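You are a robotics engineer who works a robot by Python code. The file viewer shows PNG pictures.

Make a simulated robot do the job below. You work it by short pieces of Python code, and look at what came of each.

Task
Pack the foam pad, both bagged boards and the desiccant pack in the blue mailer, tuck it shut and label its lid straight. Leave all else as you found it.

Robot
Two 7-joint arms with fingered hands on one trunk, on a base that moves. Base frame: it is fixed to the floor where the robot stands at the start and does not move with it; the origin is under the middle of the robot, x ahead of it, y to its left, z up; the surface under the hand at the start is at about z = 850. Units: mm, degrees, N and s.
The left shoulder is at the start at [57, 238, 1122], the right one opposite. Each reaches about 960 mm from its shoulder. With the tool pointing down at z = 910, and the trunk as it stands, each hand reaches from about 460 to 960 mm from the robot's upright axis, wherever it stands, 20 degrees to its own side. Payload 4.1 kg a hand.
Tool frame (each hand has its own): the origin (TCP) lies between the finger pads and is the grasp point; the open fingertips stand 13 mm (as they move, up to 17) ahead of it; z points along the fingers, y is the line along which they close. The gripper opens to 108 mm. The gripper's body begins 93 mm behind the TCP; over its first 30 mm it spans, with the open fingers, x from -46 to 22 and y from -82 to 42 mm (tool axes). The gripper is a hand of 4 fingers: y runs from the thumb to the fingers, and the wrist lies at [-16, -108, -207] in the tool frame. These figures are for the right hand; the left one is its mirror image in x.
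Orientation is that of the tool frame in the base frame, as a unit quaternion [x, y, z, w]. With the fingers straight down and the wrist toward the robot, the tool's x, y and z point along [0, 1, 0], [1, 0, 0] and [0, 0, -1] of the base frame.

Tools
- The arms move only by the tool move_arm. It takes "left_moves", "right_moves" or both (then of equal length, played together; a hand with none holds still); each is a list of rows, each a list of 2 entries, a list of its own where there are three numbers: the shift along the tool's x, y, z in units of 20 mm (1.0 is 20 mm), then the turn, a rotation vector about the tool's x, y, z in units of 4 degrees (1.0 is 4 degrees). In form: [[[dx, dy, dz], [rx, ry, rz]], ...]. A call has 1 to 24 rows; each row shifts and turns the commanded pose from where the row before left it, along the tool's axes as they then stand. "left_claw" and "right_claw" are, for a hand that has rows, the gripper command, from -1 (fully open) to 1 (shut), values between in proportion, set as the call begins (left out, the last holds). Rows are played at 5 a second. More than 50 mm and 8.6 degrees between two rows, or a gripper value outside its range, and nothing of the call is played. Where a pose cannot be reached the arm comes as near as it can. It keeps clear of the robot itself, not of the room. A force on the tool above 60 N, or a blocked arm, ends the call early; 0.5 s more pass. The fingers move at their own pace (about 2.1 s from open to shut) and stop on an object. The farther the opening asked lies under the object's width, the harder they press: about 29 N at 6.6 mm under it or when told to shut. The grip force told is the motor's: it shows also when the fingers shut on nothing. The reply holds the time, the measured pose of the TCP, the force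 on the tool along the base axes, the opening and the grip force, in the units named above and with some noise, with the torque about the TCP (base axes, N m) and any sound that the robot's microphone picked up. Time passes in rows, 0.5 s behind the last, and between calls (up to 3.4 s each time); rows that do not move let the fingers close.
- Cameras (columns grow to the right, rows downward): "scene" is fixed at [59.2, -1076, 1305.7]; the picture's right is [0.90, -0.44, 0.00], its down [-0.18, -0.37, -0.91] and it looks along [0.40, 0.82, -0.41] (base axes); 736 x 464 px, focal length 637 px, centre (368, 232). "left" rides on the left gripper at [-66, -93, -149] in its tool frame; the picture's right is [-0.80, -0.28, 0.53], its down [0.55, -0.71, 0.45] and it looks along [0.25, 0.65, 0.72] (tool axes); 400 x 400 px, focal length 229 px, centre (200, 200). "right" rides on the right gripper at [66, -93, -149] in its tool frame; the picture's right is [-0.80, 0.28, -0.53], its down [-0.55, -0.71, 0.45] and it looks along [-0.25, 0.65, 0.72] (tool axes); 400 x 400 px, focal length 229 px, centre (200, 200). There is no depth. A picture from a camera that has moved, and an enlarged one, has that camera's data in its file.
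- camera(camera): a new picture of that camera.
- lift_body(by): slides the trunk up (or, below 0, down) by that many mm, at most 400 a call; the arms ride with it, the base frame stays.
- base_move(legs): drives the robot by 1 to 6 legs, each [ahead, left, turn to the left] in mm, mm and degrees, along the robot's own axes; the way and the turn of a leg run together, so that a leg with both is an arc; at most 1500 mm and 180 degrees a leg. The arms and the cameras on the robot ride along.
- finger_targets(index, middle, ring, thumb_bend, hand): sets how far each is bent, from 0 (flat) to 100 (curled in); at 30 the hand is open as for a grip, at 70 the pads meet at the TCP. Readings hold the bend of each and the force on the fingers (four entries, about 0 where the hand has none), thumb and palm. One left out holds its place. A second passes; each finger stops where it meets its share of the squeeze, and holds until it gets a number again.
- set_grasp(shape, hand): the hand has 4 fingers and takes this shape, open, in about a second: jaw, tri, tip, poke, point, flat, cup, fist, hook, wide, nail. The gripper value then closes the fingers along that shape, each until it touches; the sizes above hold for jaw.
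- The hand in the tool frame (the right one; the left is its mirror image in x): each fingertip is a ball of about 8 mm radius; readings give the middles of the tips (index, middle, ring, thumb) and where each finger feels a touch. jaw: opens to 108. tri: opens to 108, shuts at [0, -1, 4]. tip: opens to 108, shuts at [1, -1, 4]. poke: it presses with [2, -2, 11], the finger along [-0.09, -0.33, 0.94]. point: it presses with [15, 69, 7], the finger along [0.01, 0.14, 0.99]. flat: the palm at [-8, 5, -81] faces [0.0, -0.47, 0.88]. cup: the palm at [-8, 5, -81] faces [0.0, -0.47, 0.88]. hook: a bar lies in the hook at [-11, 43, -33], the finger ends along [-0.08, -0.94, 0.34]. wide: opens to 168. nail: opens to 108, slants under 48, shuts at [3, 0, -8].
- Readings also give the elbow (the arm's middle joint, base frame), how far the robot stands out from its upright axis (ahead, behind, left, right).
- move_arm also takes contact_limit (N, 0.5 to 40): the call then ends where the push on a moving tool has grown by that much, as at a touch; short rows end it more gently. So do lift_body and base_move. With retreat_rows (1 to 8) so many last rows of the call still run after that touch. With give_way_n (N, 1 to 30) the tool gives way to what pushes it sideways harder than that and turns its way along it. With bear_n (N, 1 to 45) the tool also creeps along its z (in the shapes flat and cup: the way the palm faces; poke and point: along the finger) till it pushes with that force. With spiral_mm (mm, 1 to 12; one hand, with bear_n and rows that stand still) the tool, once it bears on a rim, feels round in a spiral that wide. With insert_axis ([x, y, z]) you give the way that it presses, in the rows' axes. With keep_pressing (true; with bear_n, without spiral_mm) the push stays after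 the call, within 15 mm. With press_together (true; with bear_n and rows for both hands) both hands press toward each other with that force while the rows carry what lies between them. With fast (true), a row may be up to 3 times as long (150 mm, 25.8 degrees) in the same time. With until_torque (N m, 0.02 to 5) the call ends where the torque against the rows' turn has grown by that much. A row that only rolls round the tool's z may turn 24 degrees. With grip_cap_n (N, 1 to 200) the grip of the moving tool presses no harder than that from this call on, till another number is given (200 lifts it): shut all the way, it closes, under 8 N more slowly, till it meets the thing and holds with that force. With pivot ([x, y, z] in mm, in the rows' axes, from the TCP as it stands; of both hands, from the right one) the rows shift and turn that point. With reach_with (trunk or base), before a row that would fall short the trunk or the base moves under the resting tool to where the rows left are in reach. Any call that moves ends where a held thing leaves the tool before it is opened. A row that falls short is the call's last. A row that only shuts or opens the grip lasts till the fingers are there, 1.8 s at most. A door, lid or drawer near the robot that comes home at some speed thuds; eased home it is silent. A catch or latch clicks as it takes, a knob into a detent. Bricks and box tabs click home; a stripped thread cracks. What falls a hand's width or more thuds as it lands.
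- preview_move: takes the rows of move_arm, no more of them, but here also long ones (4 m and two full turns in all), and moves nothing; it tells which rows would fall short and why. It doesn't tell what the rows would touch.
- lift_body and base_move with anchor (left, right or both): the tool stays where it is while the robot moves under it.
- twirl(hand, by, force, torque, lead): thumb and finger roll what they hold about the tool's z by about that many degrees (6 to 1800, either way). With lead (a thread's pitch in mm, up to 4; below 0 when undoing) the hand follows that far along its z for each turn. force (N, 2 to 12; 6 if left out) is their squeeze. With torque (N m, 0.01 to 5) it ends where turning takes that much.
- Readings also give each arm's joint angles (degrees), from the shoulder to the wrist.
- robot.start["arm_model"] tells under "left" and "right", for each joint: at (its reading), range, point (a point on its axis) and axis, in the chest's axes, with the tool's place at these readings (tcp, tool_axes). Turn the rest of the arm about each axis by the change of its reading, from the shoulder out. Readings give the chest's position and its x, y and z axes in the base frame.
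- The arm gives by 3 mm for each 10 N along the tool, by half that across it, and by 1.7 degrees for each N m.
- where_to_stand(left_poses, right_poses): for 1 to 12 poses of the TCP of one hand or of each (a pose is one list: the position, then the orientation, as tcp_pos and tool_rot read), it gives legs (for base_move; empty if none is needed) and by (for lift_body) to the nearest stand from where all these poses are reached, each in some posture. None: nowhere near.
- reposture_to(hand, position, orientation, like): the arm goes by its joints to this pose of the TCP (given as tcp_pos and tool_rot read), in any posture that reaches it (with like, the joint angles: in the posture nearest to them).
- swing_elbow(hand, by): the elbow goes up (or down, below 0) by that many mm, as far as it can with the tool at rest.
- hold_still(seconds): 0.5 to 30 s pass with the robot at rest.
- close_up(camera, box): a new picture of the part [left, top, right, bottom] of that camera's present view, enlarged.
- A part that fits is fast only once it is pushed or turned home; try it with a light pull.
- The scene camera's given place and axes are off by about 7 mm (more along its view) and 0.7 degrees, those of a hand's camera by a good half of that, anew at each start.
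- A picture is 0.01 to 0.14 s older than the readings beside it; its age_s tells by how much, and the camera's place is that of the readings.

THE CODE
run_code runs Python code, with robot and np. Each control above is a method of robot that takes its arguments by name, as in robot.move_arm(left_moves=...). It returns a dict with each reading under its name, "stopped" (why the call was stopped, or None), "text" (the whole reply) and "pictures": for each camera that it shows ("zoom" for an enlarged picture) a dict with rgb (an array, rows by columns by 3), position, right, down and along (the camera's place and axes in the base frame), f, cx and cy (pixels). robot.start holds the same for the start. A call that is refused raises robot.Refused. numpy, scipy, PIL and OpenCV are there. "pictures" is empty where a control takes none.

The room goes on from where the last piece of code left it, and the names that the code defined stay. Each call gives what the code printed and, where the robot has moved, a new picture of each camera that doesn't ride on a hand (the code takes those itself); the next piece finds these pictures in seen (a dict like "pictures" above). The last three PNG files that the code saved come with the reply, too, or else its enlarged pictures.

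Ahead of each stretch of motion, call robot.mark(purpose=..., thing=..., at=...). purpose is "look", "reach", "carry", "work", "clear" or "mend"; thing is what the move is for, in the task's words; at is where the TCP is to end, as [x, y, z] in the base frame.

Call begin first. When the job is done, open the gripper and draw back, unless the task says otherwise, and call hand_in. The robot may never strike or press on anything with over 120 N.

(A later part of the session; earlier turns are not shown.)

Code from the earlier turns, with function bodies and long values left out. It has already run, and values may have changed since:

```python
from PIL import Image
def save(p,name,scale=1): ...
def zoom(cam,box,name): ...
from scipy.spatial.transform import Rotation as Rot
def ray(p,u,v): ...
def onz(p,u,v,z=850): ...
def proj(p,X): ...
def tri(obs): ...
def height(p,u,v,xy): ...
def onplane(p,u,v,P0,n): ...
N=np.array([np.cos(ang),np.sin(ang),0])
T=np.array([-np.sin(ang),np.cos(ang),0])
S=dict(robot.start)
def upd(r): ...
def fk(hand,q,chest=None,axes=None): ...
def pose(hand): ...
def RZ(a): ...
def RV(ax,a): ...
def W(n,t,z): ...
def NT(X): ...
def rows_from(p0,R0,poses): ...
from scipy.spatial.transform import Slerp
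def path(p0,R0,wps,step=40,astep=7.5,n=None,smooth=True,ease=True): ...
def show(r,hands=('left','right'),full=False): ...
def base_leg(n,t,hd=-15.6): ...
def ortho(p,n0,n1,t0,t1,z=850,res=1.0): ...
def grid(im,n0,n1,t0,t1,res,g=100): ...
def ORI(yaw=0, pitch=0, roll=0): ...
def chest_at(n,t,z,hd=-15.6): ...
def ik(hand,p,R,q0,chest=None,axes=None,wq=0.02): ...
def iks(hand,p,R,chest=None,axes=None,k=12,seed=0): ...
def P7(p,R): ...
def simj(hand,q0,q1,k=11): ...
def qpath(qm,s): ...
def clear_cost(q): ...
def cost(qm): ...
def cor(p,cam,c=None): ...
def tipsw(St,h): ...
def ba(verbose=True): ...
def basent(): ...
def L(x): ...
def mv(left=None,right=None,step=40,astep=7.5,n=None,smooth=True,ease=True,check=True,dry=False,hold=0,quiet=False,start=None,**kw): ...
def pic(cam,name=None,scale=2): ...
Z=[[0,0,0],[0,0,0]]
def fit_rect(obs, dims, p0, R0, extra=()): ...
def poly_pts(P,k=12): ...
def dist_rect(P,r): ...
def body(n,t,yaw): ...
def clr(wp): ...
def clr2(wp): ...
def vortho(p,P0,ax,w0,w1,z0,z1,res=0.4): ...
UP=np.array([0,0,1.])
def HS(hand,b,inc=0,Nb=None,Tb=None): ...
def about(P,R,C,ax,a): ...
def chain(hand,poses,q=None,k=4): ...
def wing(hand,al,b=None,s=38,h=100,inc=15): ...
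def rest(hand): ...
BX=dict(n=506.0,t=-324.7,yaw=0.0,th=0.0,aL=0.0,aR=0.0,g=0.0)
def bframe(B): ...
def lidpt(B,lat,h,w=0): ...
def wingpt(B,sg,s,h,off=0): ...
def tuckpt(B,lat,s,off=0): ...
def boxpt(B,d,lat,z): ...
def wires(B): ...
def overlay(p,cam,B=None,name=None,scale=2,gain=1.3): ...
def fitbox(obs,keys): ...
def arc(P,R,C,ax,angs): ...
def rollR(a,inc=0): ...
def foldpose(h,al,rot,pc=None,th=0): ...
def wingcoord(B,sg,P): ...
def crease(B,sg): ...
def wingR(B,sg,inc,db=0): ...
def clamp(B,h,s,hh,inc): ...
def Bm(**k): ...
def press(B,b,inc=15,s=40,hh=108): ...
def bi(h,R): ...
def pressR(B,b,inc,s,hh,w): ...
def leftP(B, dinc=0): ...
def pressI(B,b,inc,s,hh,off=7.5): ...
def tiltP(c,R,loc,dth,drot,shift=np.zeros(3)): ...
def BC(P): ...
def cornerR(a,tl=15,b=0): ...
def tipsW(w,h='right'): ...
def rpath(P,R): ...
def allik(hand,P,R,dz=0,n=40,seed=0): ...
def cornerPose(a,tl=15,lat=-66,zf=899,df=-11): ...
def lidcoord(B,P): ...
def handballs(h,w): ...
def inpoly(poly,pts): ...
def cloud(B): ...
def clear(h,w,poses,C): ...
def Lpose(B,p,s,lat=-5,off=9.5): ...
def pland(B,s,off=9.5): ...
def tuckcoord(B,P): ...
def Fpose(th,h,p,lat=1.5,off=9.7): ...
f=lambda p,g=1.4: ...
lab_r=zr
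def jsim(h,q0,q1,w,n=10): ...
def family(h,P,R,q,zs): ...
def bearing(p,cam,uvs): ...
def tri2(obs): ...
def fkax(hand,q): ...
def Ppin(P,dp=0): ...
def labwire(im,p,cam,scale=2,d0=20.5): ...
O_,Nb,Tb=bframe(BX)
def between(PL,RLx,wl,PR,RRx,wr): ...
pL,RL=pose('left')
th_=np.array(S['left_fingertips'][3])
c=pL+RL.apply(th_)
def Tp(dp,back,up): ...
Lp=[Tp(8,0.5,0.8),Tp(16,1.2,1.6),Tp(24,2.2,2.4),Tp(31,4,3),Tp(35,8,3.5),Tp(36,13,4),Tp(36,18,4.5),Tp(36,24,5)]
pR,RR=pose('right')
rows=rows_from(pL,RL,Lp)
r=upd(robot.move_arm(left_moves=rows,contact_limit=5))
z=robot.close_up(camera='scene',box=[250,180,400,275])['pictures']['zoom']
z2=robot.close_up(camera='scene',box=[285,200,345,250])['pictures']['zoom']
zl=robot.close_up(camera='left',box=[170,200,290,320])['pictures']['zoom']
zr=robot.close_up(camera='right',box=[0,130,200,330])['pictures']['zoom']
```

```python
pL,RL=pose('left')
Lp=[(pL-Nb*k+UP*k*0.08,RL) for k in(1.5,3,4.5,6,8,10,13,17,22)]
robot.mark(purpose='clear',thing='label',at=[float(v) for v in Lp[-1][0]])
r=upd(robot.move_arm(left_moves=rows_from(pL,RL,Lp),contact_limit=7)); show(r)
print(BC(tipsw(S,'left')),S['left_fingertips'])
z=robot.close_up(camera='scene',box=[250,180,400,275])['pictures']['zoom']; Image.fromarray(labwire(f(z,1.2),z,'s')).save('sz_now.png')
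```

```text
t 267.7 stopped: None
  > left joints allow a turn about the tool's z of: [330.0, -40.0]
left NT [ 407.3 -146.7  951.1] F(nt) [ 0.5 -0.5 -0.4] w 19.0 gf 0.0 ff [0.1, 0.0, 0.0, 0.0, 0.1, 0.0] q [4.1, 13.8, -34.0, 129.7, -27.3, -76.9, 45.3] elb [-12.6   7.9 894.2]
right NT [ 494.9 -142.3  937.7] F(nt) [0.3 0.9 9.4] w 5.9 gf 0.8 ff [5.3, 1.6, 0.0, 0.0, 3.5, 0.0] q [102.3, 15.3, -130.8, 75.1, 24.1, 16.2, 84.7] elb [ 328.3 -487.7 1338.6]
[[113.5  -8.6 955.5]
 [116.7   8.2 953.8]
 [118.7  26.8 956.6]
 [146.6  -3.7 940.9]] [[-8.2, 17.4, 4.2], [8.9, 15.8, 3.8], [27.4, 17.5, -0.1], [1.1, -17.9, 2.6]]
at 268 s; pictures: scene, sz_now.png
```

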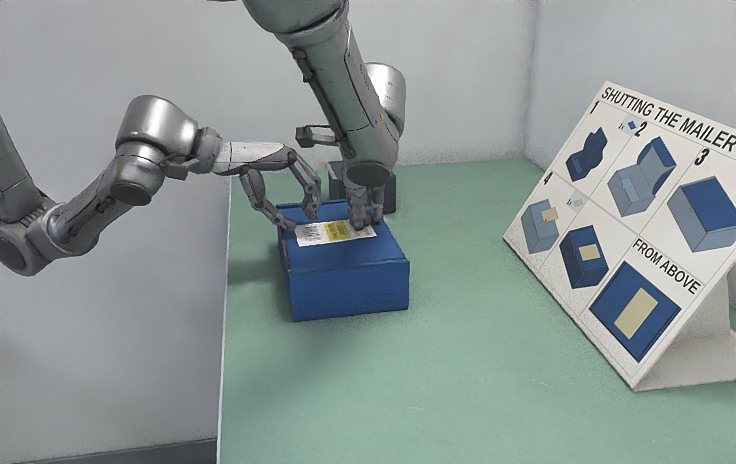

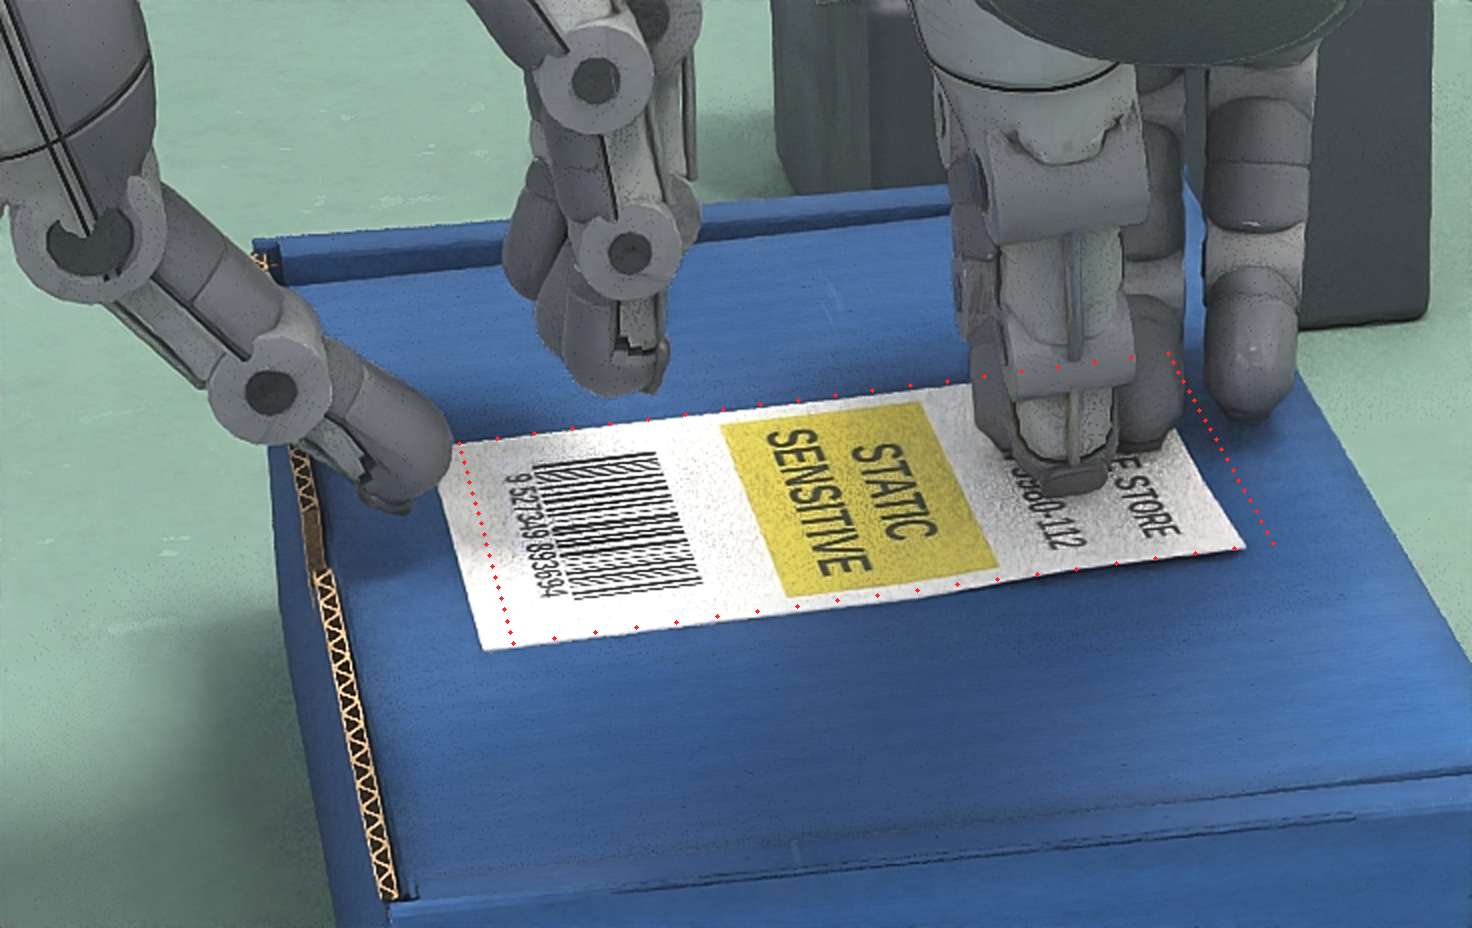

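```python
pL,RL=pose('left')
Rk=RZ(BX['yaw'])*ORI(-45,6); sl=Slerp([0,1],Rot.concatenate([RL,Rk]))
Lp=[(pL+UP*22-Nb*6+Tb*12,sl(0.05)),(boxpt(BX,122,90,985),sl(0.5)),(boxpt(BX,62,165,975),Rk)]
robot.mark(purpose='clear',thing='label',at=[float(v) for v in Lp[-1][0]])
r=mv(left=Lp,step=26,astep=7,left_claw=-0.48); show(r,hands=('right',)); print(S['stands out'])
pR,RR=pose('right'); b0=BC(pR); print(b0)
def wp(d,lat): return boxpt(BX,d,lat,b0[2]-(d-b0[0])*np.tan(np.radians(2.5))),RR
pts=[(46,6),(52,14),(62,16),(73,16),(84,16),(95,16),(106,16),(116,16),(123,12),(126,4),(126,-5),(123,-13),(116,-17),(105,-17),(94,-17),(83,-17),(72,-17),(61,-17),(51,-17),(43,-17),(38,-17)]
rows=rows_from(pR,RR,[wp(*x) for x in pts]); print(robot.preview_move(right_moves=rows)['text'][:60])
print(min(between(*pose('left'),80,*wp(*x),5)[0] for x in pts))
robot.mark(purpose='work',thing='label',at=[float(v) for v in wp(*pts[-1])[0]])
r=upd(robot.move_arm(right_moves=rows,bear_n=6)); show(r,hands=('right',)); print(BC(tipsw(S,'right')))
z=robot.close_up(camera='scene',box=[250,180,440,330])['pictures']['zoom']; Image.fromarray(labwire(overlay(z,'s',gain=1.15),z,'s',d0=24.5)).save('sz_now.png')
```

```text
t 270.4 stopped: None
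  > left joints allow a turn about the tool's z of: [180.0, -100.0]
left NT [472.1  21.  973. ] F(nt) [-0.9  0.5  1.2] w 82.7 gf 0.0 ff [0.0, 0.0, 0.1, 0.0, 0.1, 0.1] q [20.7, 55.8, -13.8, 114.9, 69.7, -67.0, -7.5] elb [  75.5  236.6 1074.8]
t 270.4 stopped: None
  > left joints allow a turn about the tool's z of: [180.0, -100.0]
right NT [ 494.9 -142.2  937.8] F(nt) [-1.8  0.5  9.7] w 5.9 gf 1.3 ff [4.2, 1.5, 0.0, 0.1, 4.7, 0.0] q [102.3, 15.4, -130.7, 75.4, 24.0, 16.1, 84.6] elb [ 330.7 -487.1 1340.6]
[686.0, 289.0, 630.0, 306.0]
[ 44.1   0.2 937.8]
every row is in reach
right fingertips at the last pose, as 
54
t 274.9 stopped: None
  > right joints allow a turn about the tool's z of: [160.0, -50.0]
right NT [ 501.7 -159.9  937.9] F(nt) [-2.3 -0.5  6. ] w 5.3 gf 0.5 ff [1.5, 0.8, 0.0, 0.1, 4.3, 0.0] q [102.1, 17.4, -131.1, 76.3, 24.0, 17.0, 83.3] elb [ 332.4 -501.6 1341.7]
[[ 44.4  -7.9 934.2]
 [ 26.3 -10.7 935.4]
 [  8.  -11.5 937.4]
 [ 39.8 -25.1 935.2]]
at 275 s; pictures: scene, sz_now.png
```

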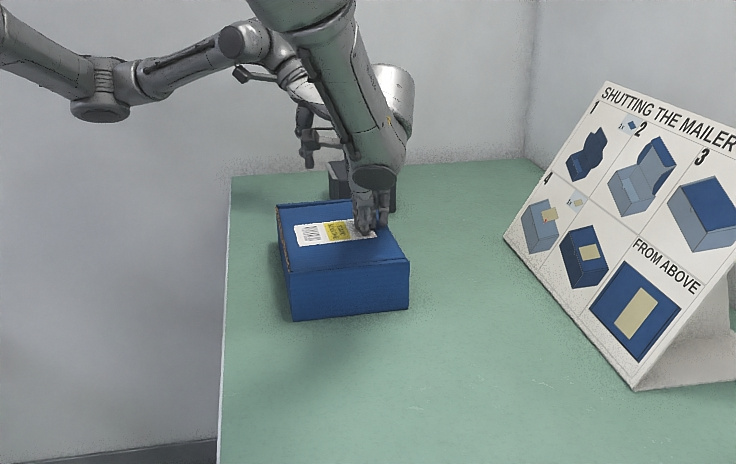

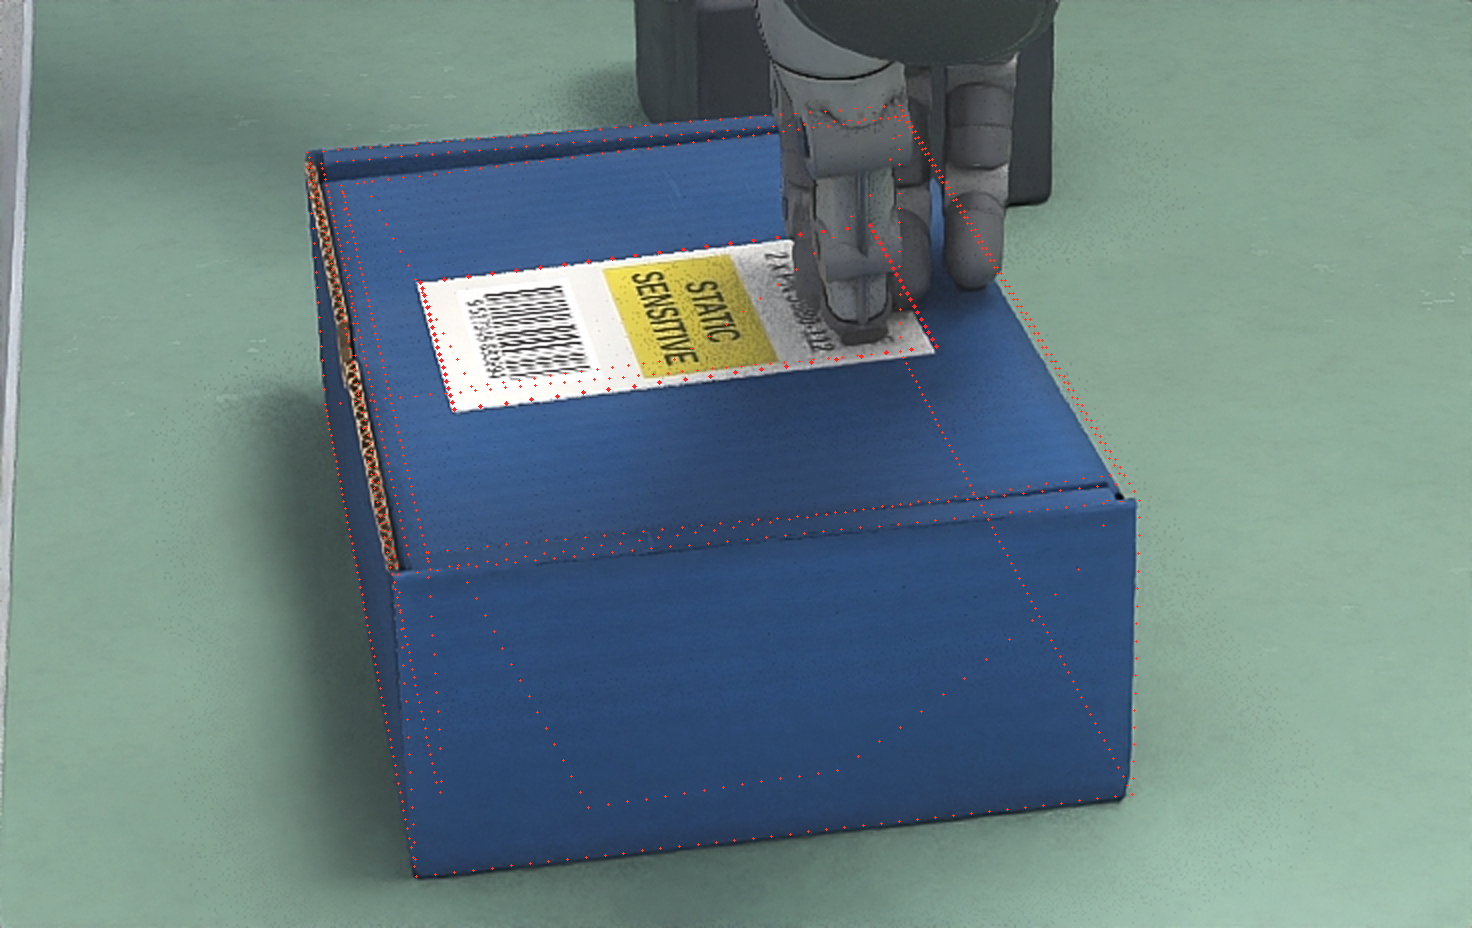

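```python
pL,RL=pose('left'); pR,RR=pose('right'); TPl=np.array(S['left_fingertips'])
Rk=RZ(BX['yaw'])*ORI(-45,4); tp=Rk.apply(TPl); tb=np.array([[-t_@Nb,t_@Tb,t_[2]] for t_ in tp]); print(tb.round(1))
Pk=boxpt(BX,-15-tb[0,0],137-tb[3,1],903); print(BC(Pk),BC(Pk+tp))
Lp=[(Pk+UP*62-Nb*8+Tb*16,Rk),(Pk+UP*38+Nb*1+Tb*2,Rk),(Pk,Rk)]
Rp=[(pR+UP*35-Tb*8,RR),(W(470,-300,1040),ORI(75,8)),(W(440,-480,1060),ORI(70,12))]
pp=path(pL,RL,Lp,n=14); clear('left',83,pp,cloud(BX))
mv(left=Lp,right=Rp,step=30,dry=True)
robot.mark(purpose='mend',thing='blue mailer',at=[float(v) for v in Pk])
r=mv(left=Lp,right=Rp,step=30,right_claw=-1); print(S['stands out'],BC(tipsw(S,'left')))
pr=pic('right'); pl=pic('left')
Image.fromarray(np.hstack([overlay(pl,'l',gain=1.1),overlay(pr,'r',gain=1.1)])).save('hands_now.png')
```

```text
[[-27.3 -39.5  -0.5]
 [-41.1 -27.1  -1. ]
 [-53.5 -13.6   3.2]
 [ 30.5  37.8  -6.3]]
[ 12.3  99.2 903. ] [[-15.   59.7 902.5]
 [-28.7  72.1 902. ]
 [-41.2  85.5 906.2]
 [ 42.8 137.  896.7]]
0 [ 57.8 158.1 972.6] clr 40 index z4 wing table 105
1 [ 49.5 149.4 972.2] clr 39 index z4 lid table 105
2 [ 41.9 141.2 971.4] clr 37 middle z4 lid table 105
3 [ 35.2 133.7 970.2] clr 35 index z4 lid table 104
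4 [ 29.2 126.7 968.7] clr 33 index z4 lid table 103
5 [ 24.  120.2 966.8] clr 31 index z4 lid table 101
6 [ 19.7 114.2 964.5] clr 30 index z4 lid table 99
7 [ 15.5 108.1 958.1] clr 25 index z4 lid table 93
8 [ 12.3 103.  948.2] clr 16 thumb z3 side table 83
9 [ 11.3 101.  938.5] clr 9 thumb z3 side table 73
10 [ 11.2 100.3 929.1] clr 6 thumb z3 side table 64
11 [ 11.3  99.7 919. ] clr 5 thumb z-6 side table 54
12 [ 11.8  99.3 908.5] clr 4 thumb z-25 side table 43
13 [ 12.3  99.2 903. ] clr 3 thumb z-25 side table 37
14 rows every row is in reach
left fingertips at the last pose, as now bent (base frame): [[511.0, -226.0, 904.0], [528.0, -217.0, 904.0], [543.0, -208.0, 908.0], [475.0, -137.0, 898.0]]
right fingertips at the last pose, as now bent (base frame): [[293.0, -569.0, 1056.0], [307.0, -580.0, 1056.0], [323.0, -589.0, 1060.0], [289.0, -587.0, 1054.0]]
t 278.9 stopped: None
  > left joints allow a turn about the tool's z of: [170.0, -230.0]
  > right joints allow a turn about the tool's z of: [150.0, -360.0]
left NT [525.  -41.4 904.6] F(nt) [ 0.9  0.4 -0.1] w 82.7 gf 0.1 ff [0.0, 0.0, 0.0, 0.0, 0.1, 0.0] q [27.9, 45.6, -25.3, 103.8, 59.3, -64.2, -7.1] elb [ 128.6  181.1 1041.7]
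right NT [ 440.6 -482.2 1058.5] F(nt) [-1.1 -1.  -0.1] w 104.8 gf 0.1 ff [0.2, 0.1, 0.0, 0.0, 0.0, 0.0] q [104.0, 73.5, -130.9, 114.2, 10.7, 15.8, 72.4] elb [ 183.5 -819.7 1418.2]
[738.0, 289.0, 572.0, 598.0] [[-15.4  60.8 904. ]
 [-29.2  73.2 903.6]
 [-41.6  86.6 907.9]
 [ 42.3 138.2 898.4]]
at 279 s; pictures: scene, hands_now.png
```

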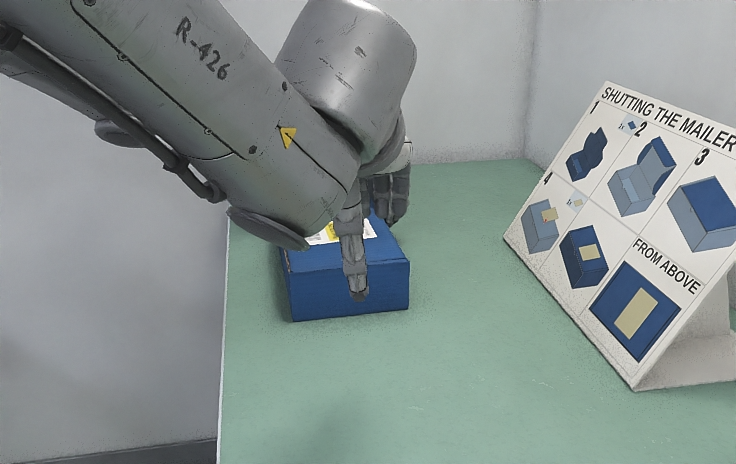

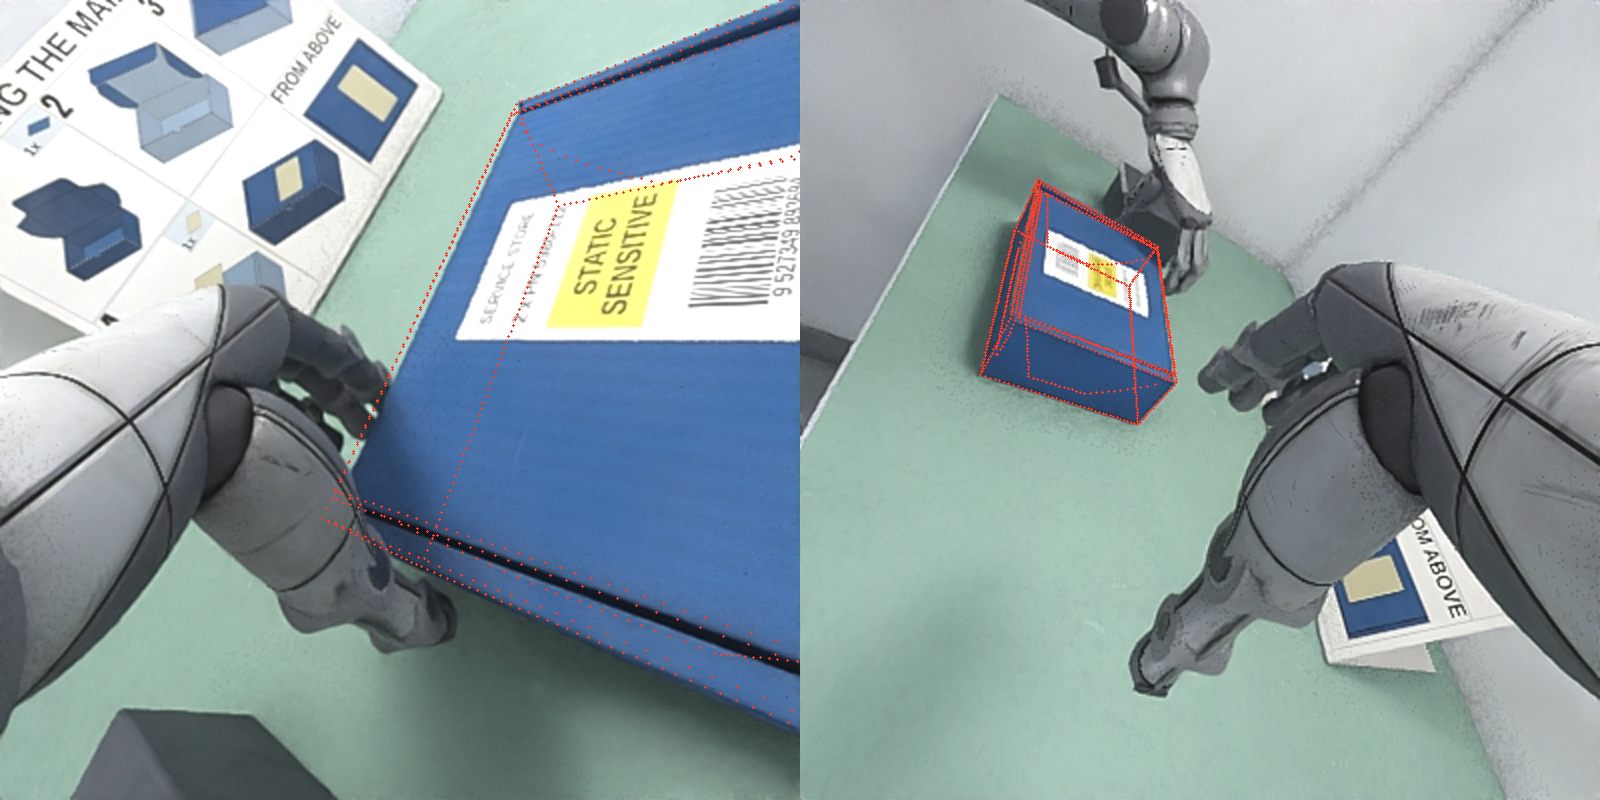

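```python
pL,RL=pose('left')
Lp=[(pL-N*8-T*8,RL),(pL-N*44-T*185,RL)]
robot.mark(purpose='mend',thing='blue mailer',at=[float(v) for v in Lp[-1][0]])
r=mv(left=Lp,step=17)
BX.update(n=500.,t=-321.,yaw=1.); O_,Nb,Tb=bframe(BX)
pr=pic('right'); pl=pic('left')
Image.fromarray(np.hstack([overlay(pl,'l',gain=1.1),overlay(pr,'r',gain=1.1)])).save('hands_now.png')
```

```text
t 282.5 stopped: None
  > left joints allow a turn about the tool's z of: [200.0, -100.0]
left NT [ 481.1 -226.4  902.3] F(nt) [-0.8  0.2  0.5] w 79.7 gf 0.1 ff [0.0, 0.1, 0.0, 0.1, 0.3, 0.0] q [30.5, 29.4, -37.4, 112.5, 36.3, -72.3, 12.8] elb [158.4  80.9 990.8]
at 283 s; pictures: scene, hands_now.png
```

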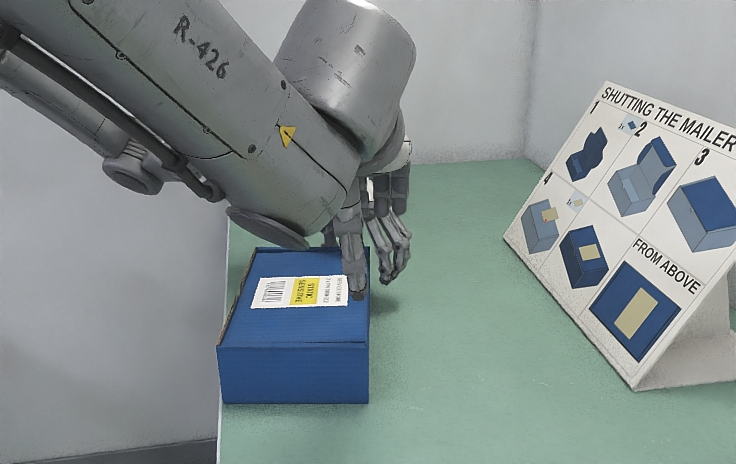

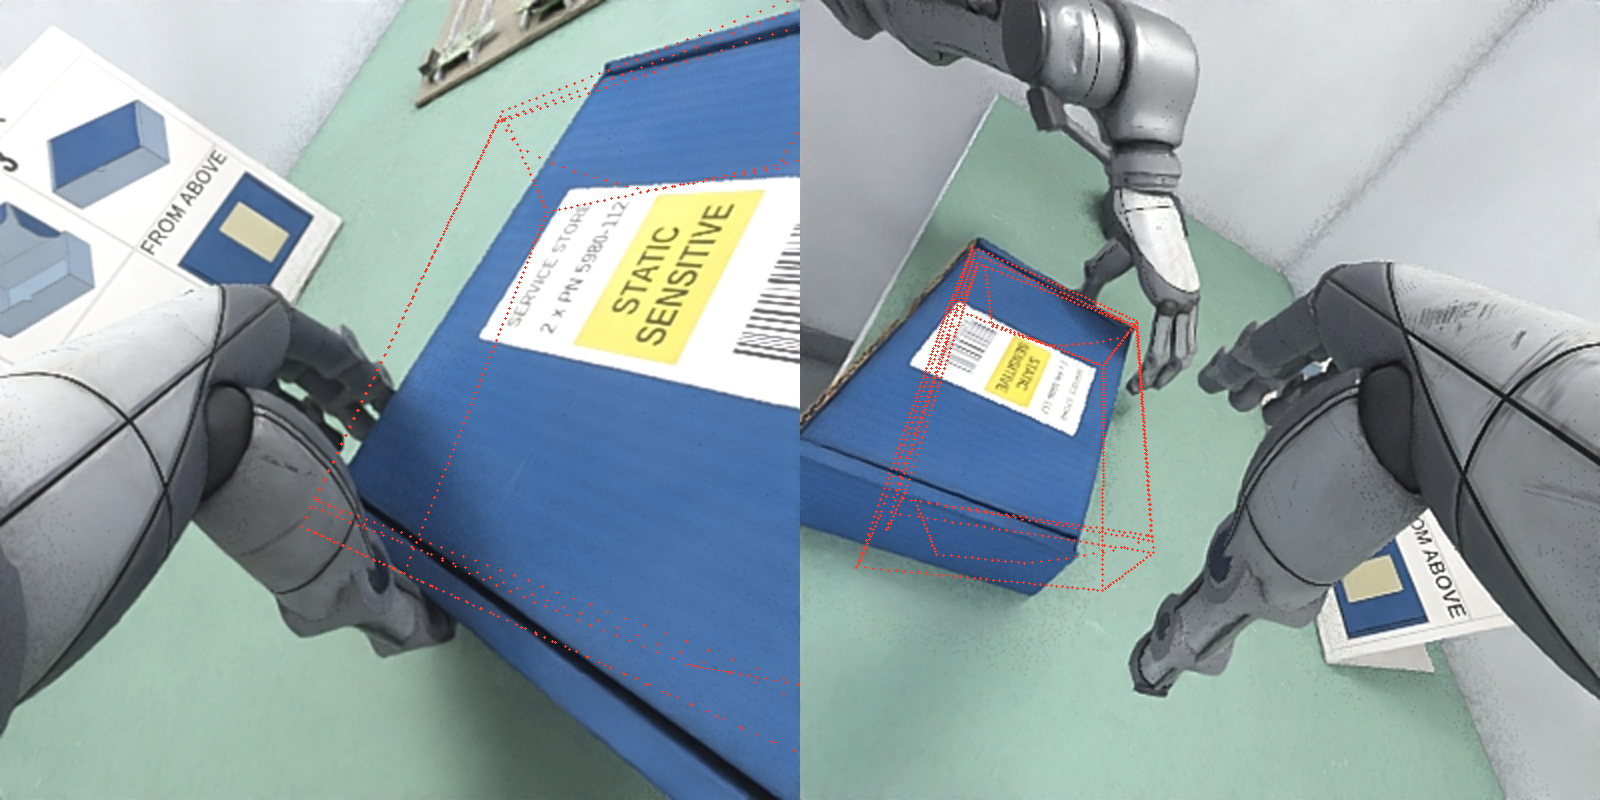

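```python
z=robot.close_up(camera='scene',box=[180,230,420,420])['pictures']['zoom']; ps=pic('scene')
obs=[(ps,'s',223.5,404,lambda B:boxpt(B,159.5,-124,851)),(ps,'s',368,404,lambda B:boxpt(B,-1.5,-124,851)),
     (ps,'s',216.5,347.5,lambda B:boxpt(B,159.5,-124,925)),(ps,'s',369,347,lambda B:boxpt(B,-1.5,-124,925)),
     (pr,'r',177/2,239/2,lambda B:boxpt(B,159.5,124,925)),(pr,'r',335/2,327/2,lambda B:boxpt(B,-1.5,124,925)),(pr,'r',278/2,555/2,lambda B:boxpt(B,-1.5,-124,925)),
     (pl,'l',607/2,64/2,lambda B:boxpt(B,-1.5,-124,925))]
fitbox(obs,['n','t','yaw']); O_,Nb,Tb=bframe(BX)
print('centre',NT(boxpt(BX,79,0,925)),'corners',[NT(boxpt(BX,d,l,851))[:2] for d,l in((159.5,-124),(159.5,124),(-1.5,124),(-1.5,-124))])
print(BC(tipsw(S,'left')))
overlay(z,'s',name='sz_now.png',gain=1.1);
```

```text
{'n': 471.6, 't': -332.4, 'yaw': -10.8, 'th': 92.5, 'aL': 89.0, 'aR': 89.0, 'g': 88.0} [-1.1  0.1  0.8 -0.4 -0.8  0.1 -0.6  0.1  0.2 -3.9 -0.2  1.8  1.1 -0.1
 -1.3 -1. ]
centre [ 394.  -317.5  925. ] corners [array([ 291.7, -424.2]), array([ 338.2, -180.6]), array([ 496.4, -210.8]), array([ 449.8, -454.4])]
[[-24.6  73.9 901.5]
 [-34.3  89.  901.7]
 [-45.2 103.7 905.1]
 [ 48.3 136.5 896.1]]
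at 283 s; pictures: sz_now.png
```

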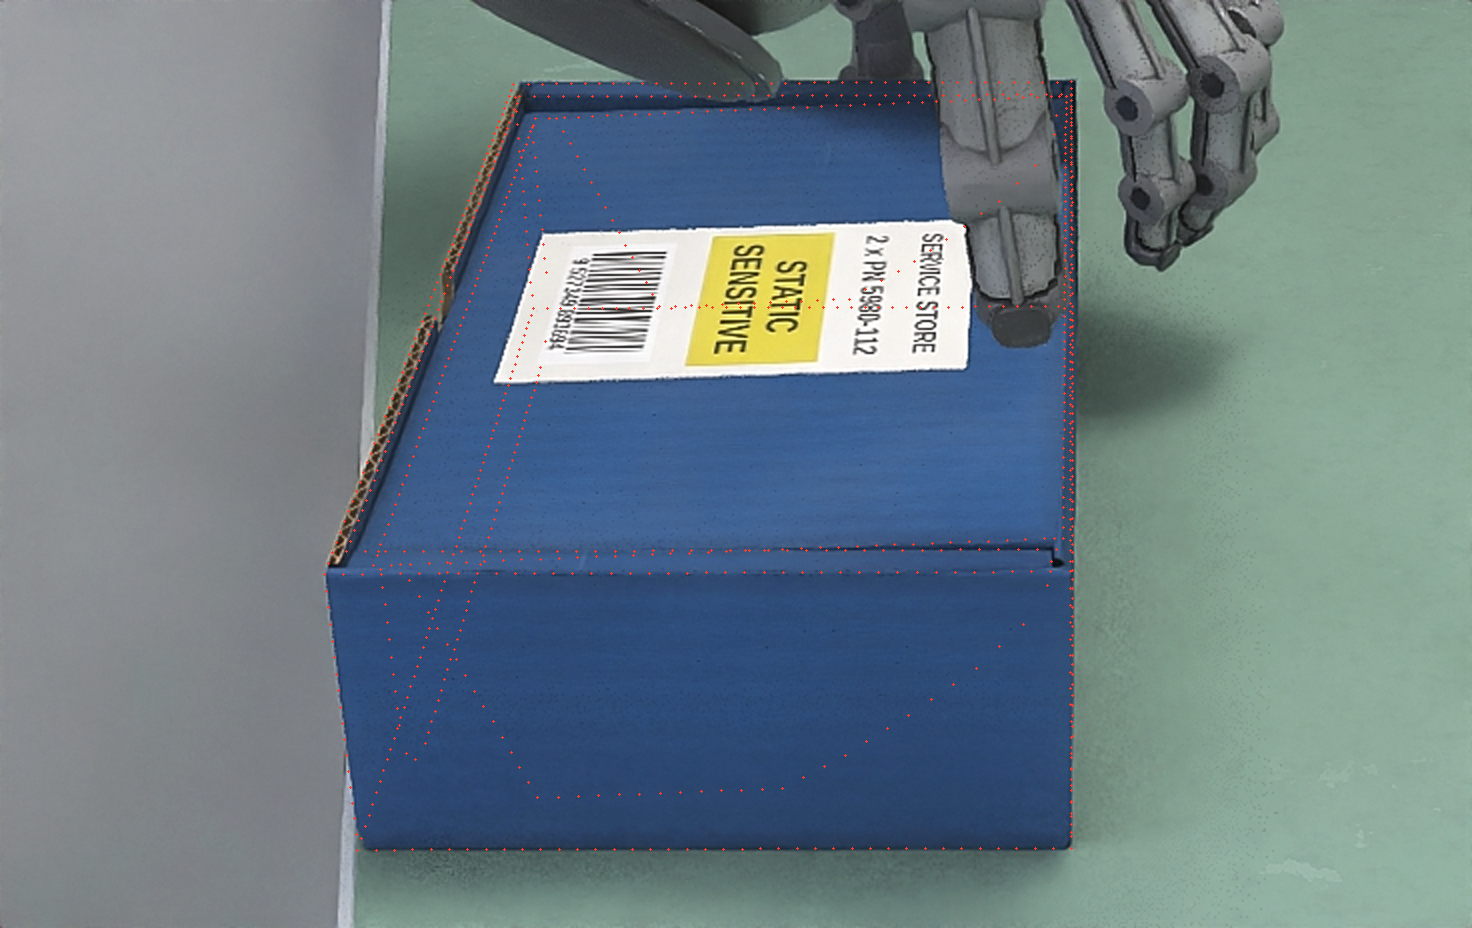

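```python
pL,RL=pose('left')
Lp=[(pL+T*9+N*4+UP*12,RL),(pL+T*16+N*4+UP*60,RL),(W(440,-150,1040),RL)]
robot.mark(purpose='clear',thing='blue mailer',at=[float(v) for v in Lp[-1][0]])
r=mv(left=Lp,step=26,left_claw=-1); print(S['stands out'])
r=upd(robot.hold_still(seconds=3))
pr=pic('right'); pl=pic('left'); ps=pic('scene')
Image.fromarray(np.hstack([f(pl,1.1),f(pr,1.1)])).save('hands_now.png')
z=robot.close_up(camera='scene',box=[180,230,420,420])['pictures']['zoom']; Image.fromarray(f(z,1.15)).save('sz_now.png')
```

```text
t 284.6 stopped: None
  > left joints allow a turn about the tool's z of: [210.0, -120.0]
left NT [ 438.7 -150.5 1041.8] F(nt) [ 0.3 -0.3  0.4] w 105.0 gf 0.0 ff [0.0, 0.0, 0.1, 0.1, 0.1, 0.0] q [33.8, 41.6, -23.4, 130.1, 53.4, -86.6, 18.1] elb [ 166.5  153.7 1047.2]
[656.0, 289.0, 542.0, 598.0]
at 288 s; pictures: scene, hands_now.png, sz_now.png
```

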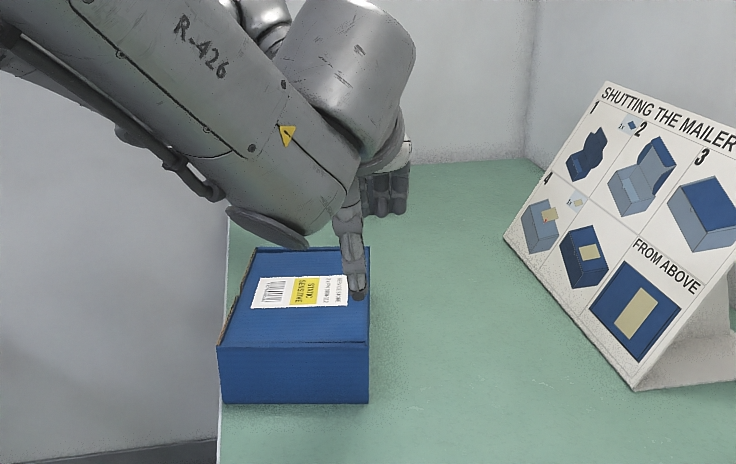

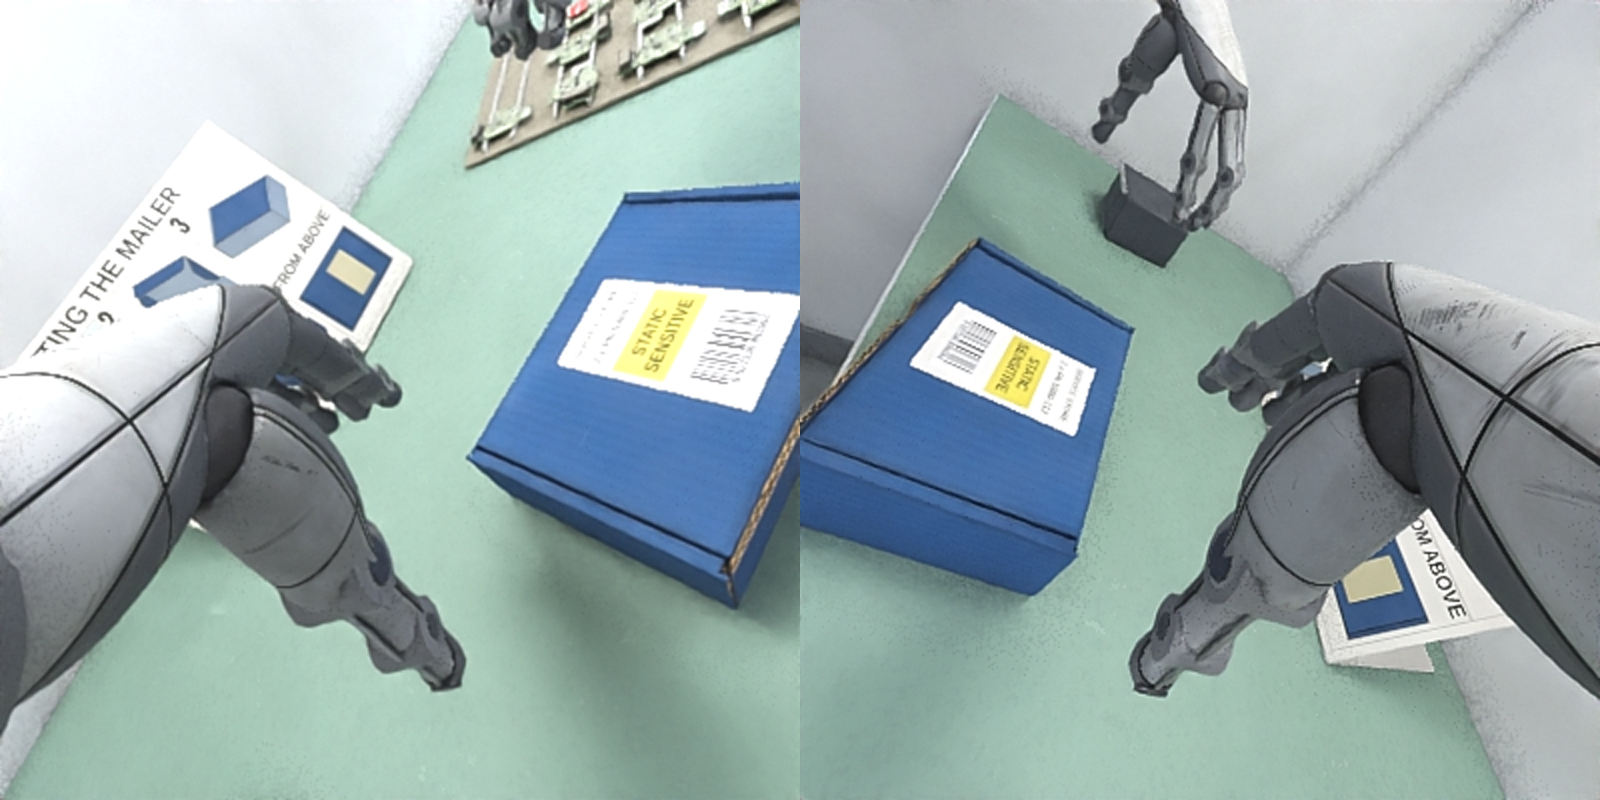

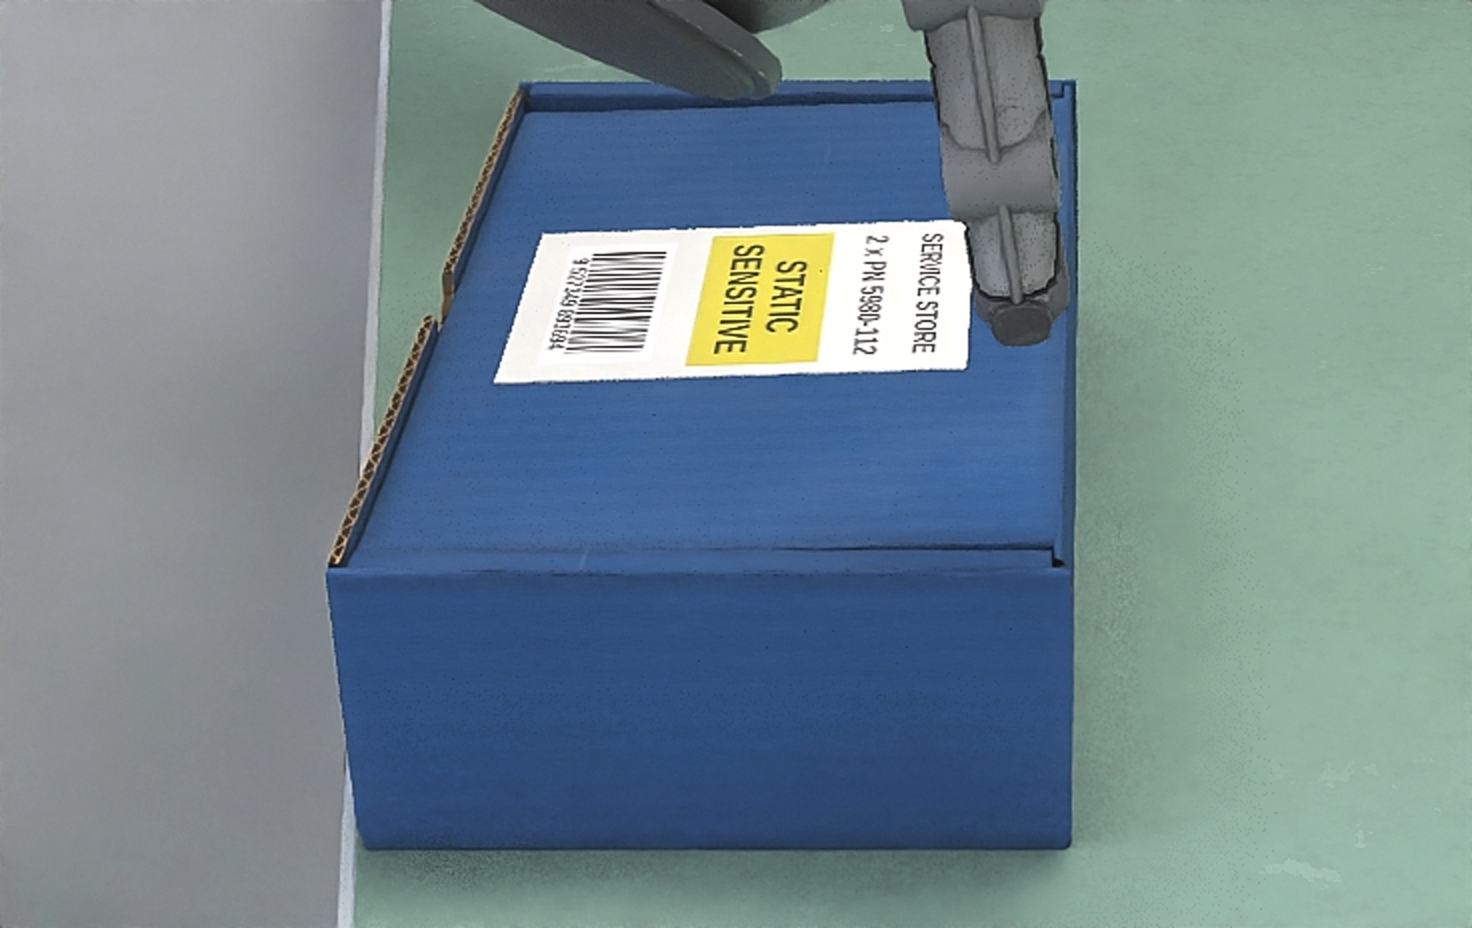

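```python
obs=[(z,'s',363/2,849/2,lambda B:boxpt(B,159.5,-124,851)),(z,'s',1071/2,848/2,lambda B:boxpt(B,-1.5,-124,851)),(z,'s',326/2,569/2,lambda B:boxpt(B,159.5,-124,925)),
     (z,'s',1074/2,569/2,lambda B:boxpt(B,-1.5,-124,925)),(z,'s',519/2,82/2,lambda B:boxpt(B,159.5,124,925)),(z,'s',1076/2,80/2,lambda B:boxpt(B,-1.5,124,925))]
fitbox(obs,['n','t','yaw']); O_,Nb,Tb=bframe(BX)
cs={'nr':[(z,'s',494/2,383/2),(pr,'r',109/2,366/2),(pl,'l',801/2,294/2)],'nl':[(z,'s',543/2,233/2),(pr,'r',158/2,302/2),(pl,'l',754/2,411/2)],
    'fr':[(z,'s',967/2,369/2),(pr,'r',275/2,436/2),(pl,'l',604/2,279/2)],'fl':[(pr,'r',298/2,369/2),(pl,'l',557/2,364/2)]}
X={k:tri2(o)[0] for k,o in cs.items()}
for k in X: print(k,BC(X[k]),lidcoord(BX,X[k]))
v=(X['fr']+X['fl']-X['nr']-X['nl'])/2; print('skew',np.degrees(np.arctan2(v@Tb,v@Nb)).round(1))
print('dispenser back right foot',NT(onz(cor(pr,'r'),363/2,267/2,851)),'earlier',NT(onz(cor(lab_r,'r'),555/2,724/2,851)))
```

```text
{'n': 472.6, 't': -331.9, 'yaw': -11.0, 'th': 92.5, 'aL': 89.0, 'aR': 89.0, 'g': 88.0} [-0.5 -0.5  0.6 -0.4  0.4  0.5 -0.4  0.2  0.   0.1 -0.   0.3]
nr [137.5 -40.7 921.5] [-40.7 137.6  -1.5]
nl [139.6  37.2 921. ] [ 37.2 139.7  -1.1]
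fr [ 23.8 -38.4 924.6] [-38.4  23.8   0.3]
fl [ 24.4  38.5 925.7] [38.5 24.3 -0.7]
skew 0.9
dispenser back right foot [602.5  89.  851. ] earlier [604.6  84.1 851. ]
at 288 s; pictures: none, as the robot has not moved
```

Request:
hand_in()

```text
Handed in.
```

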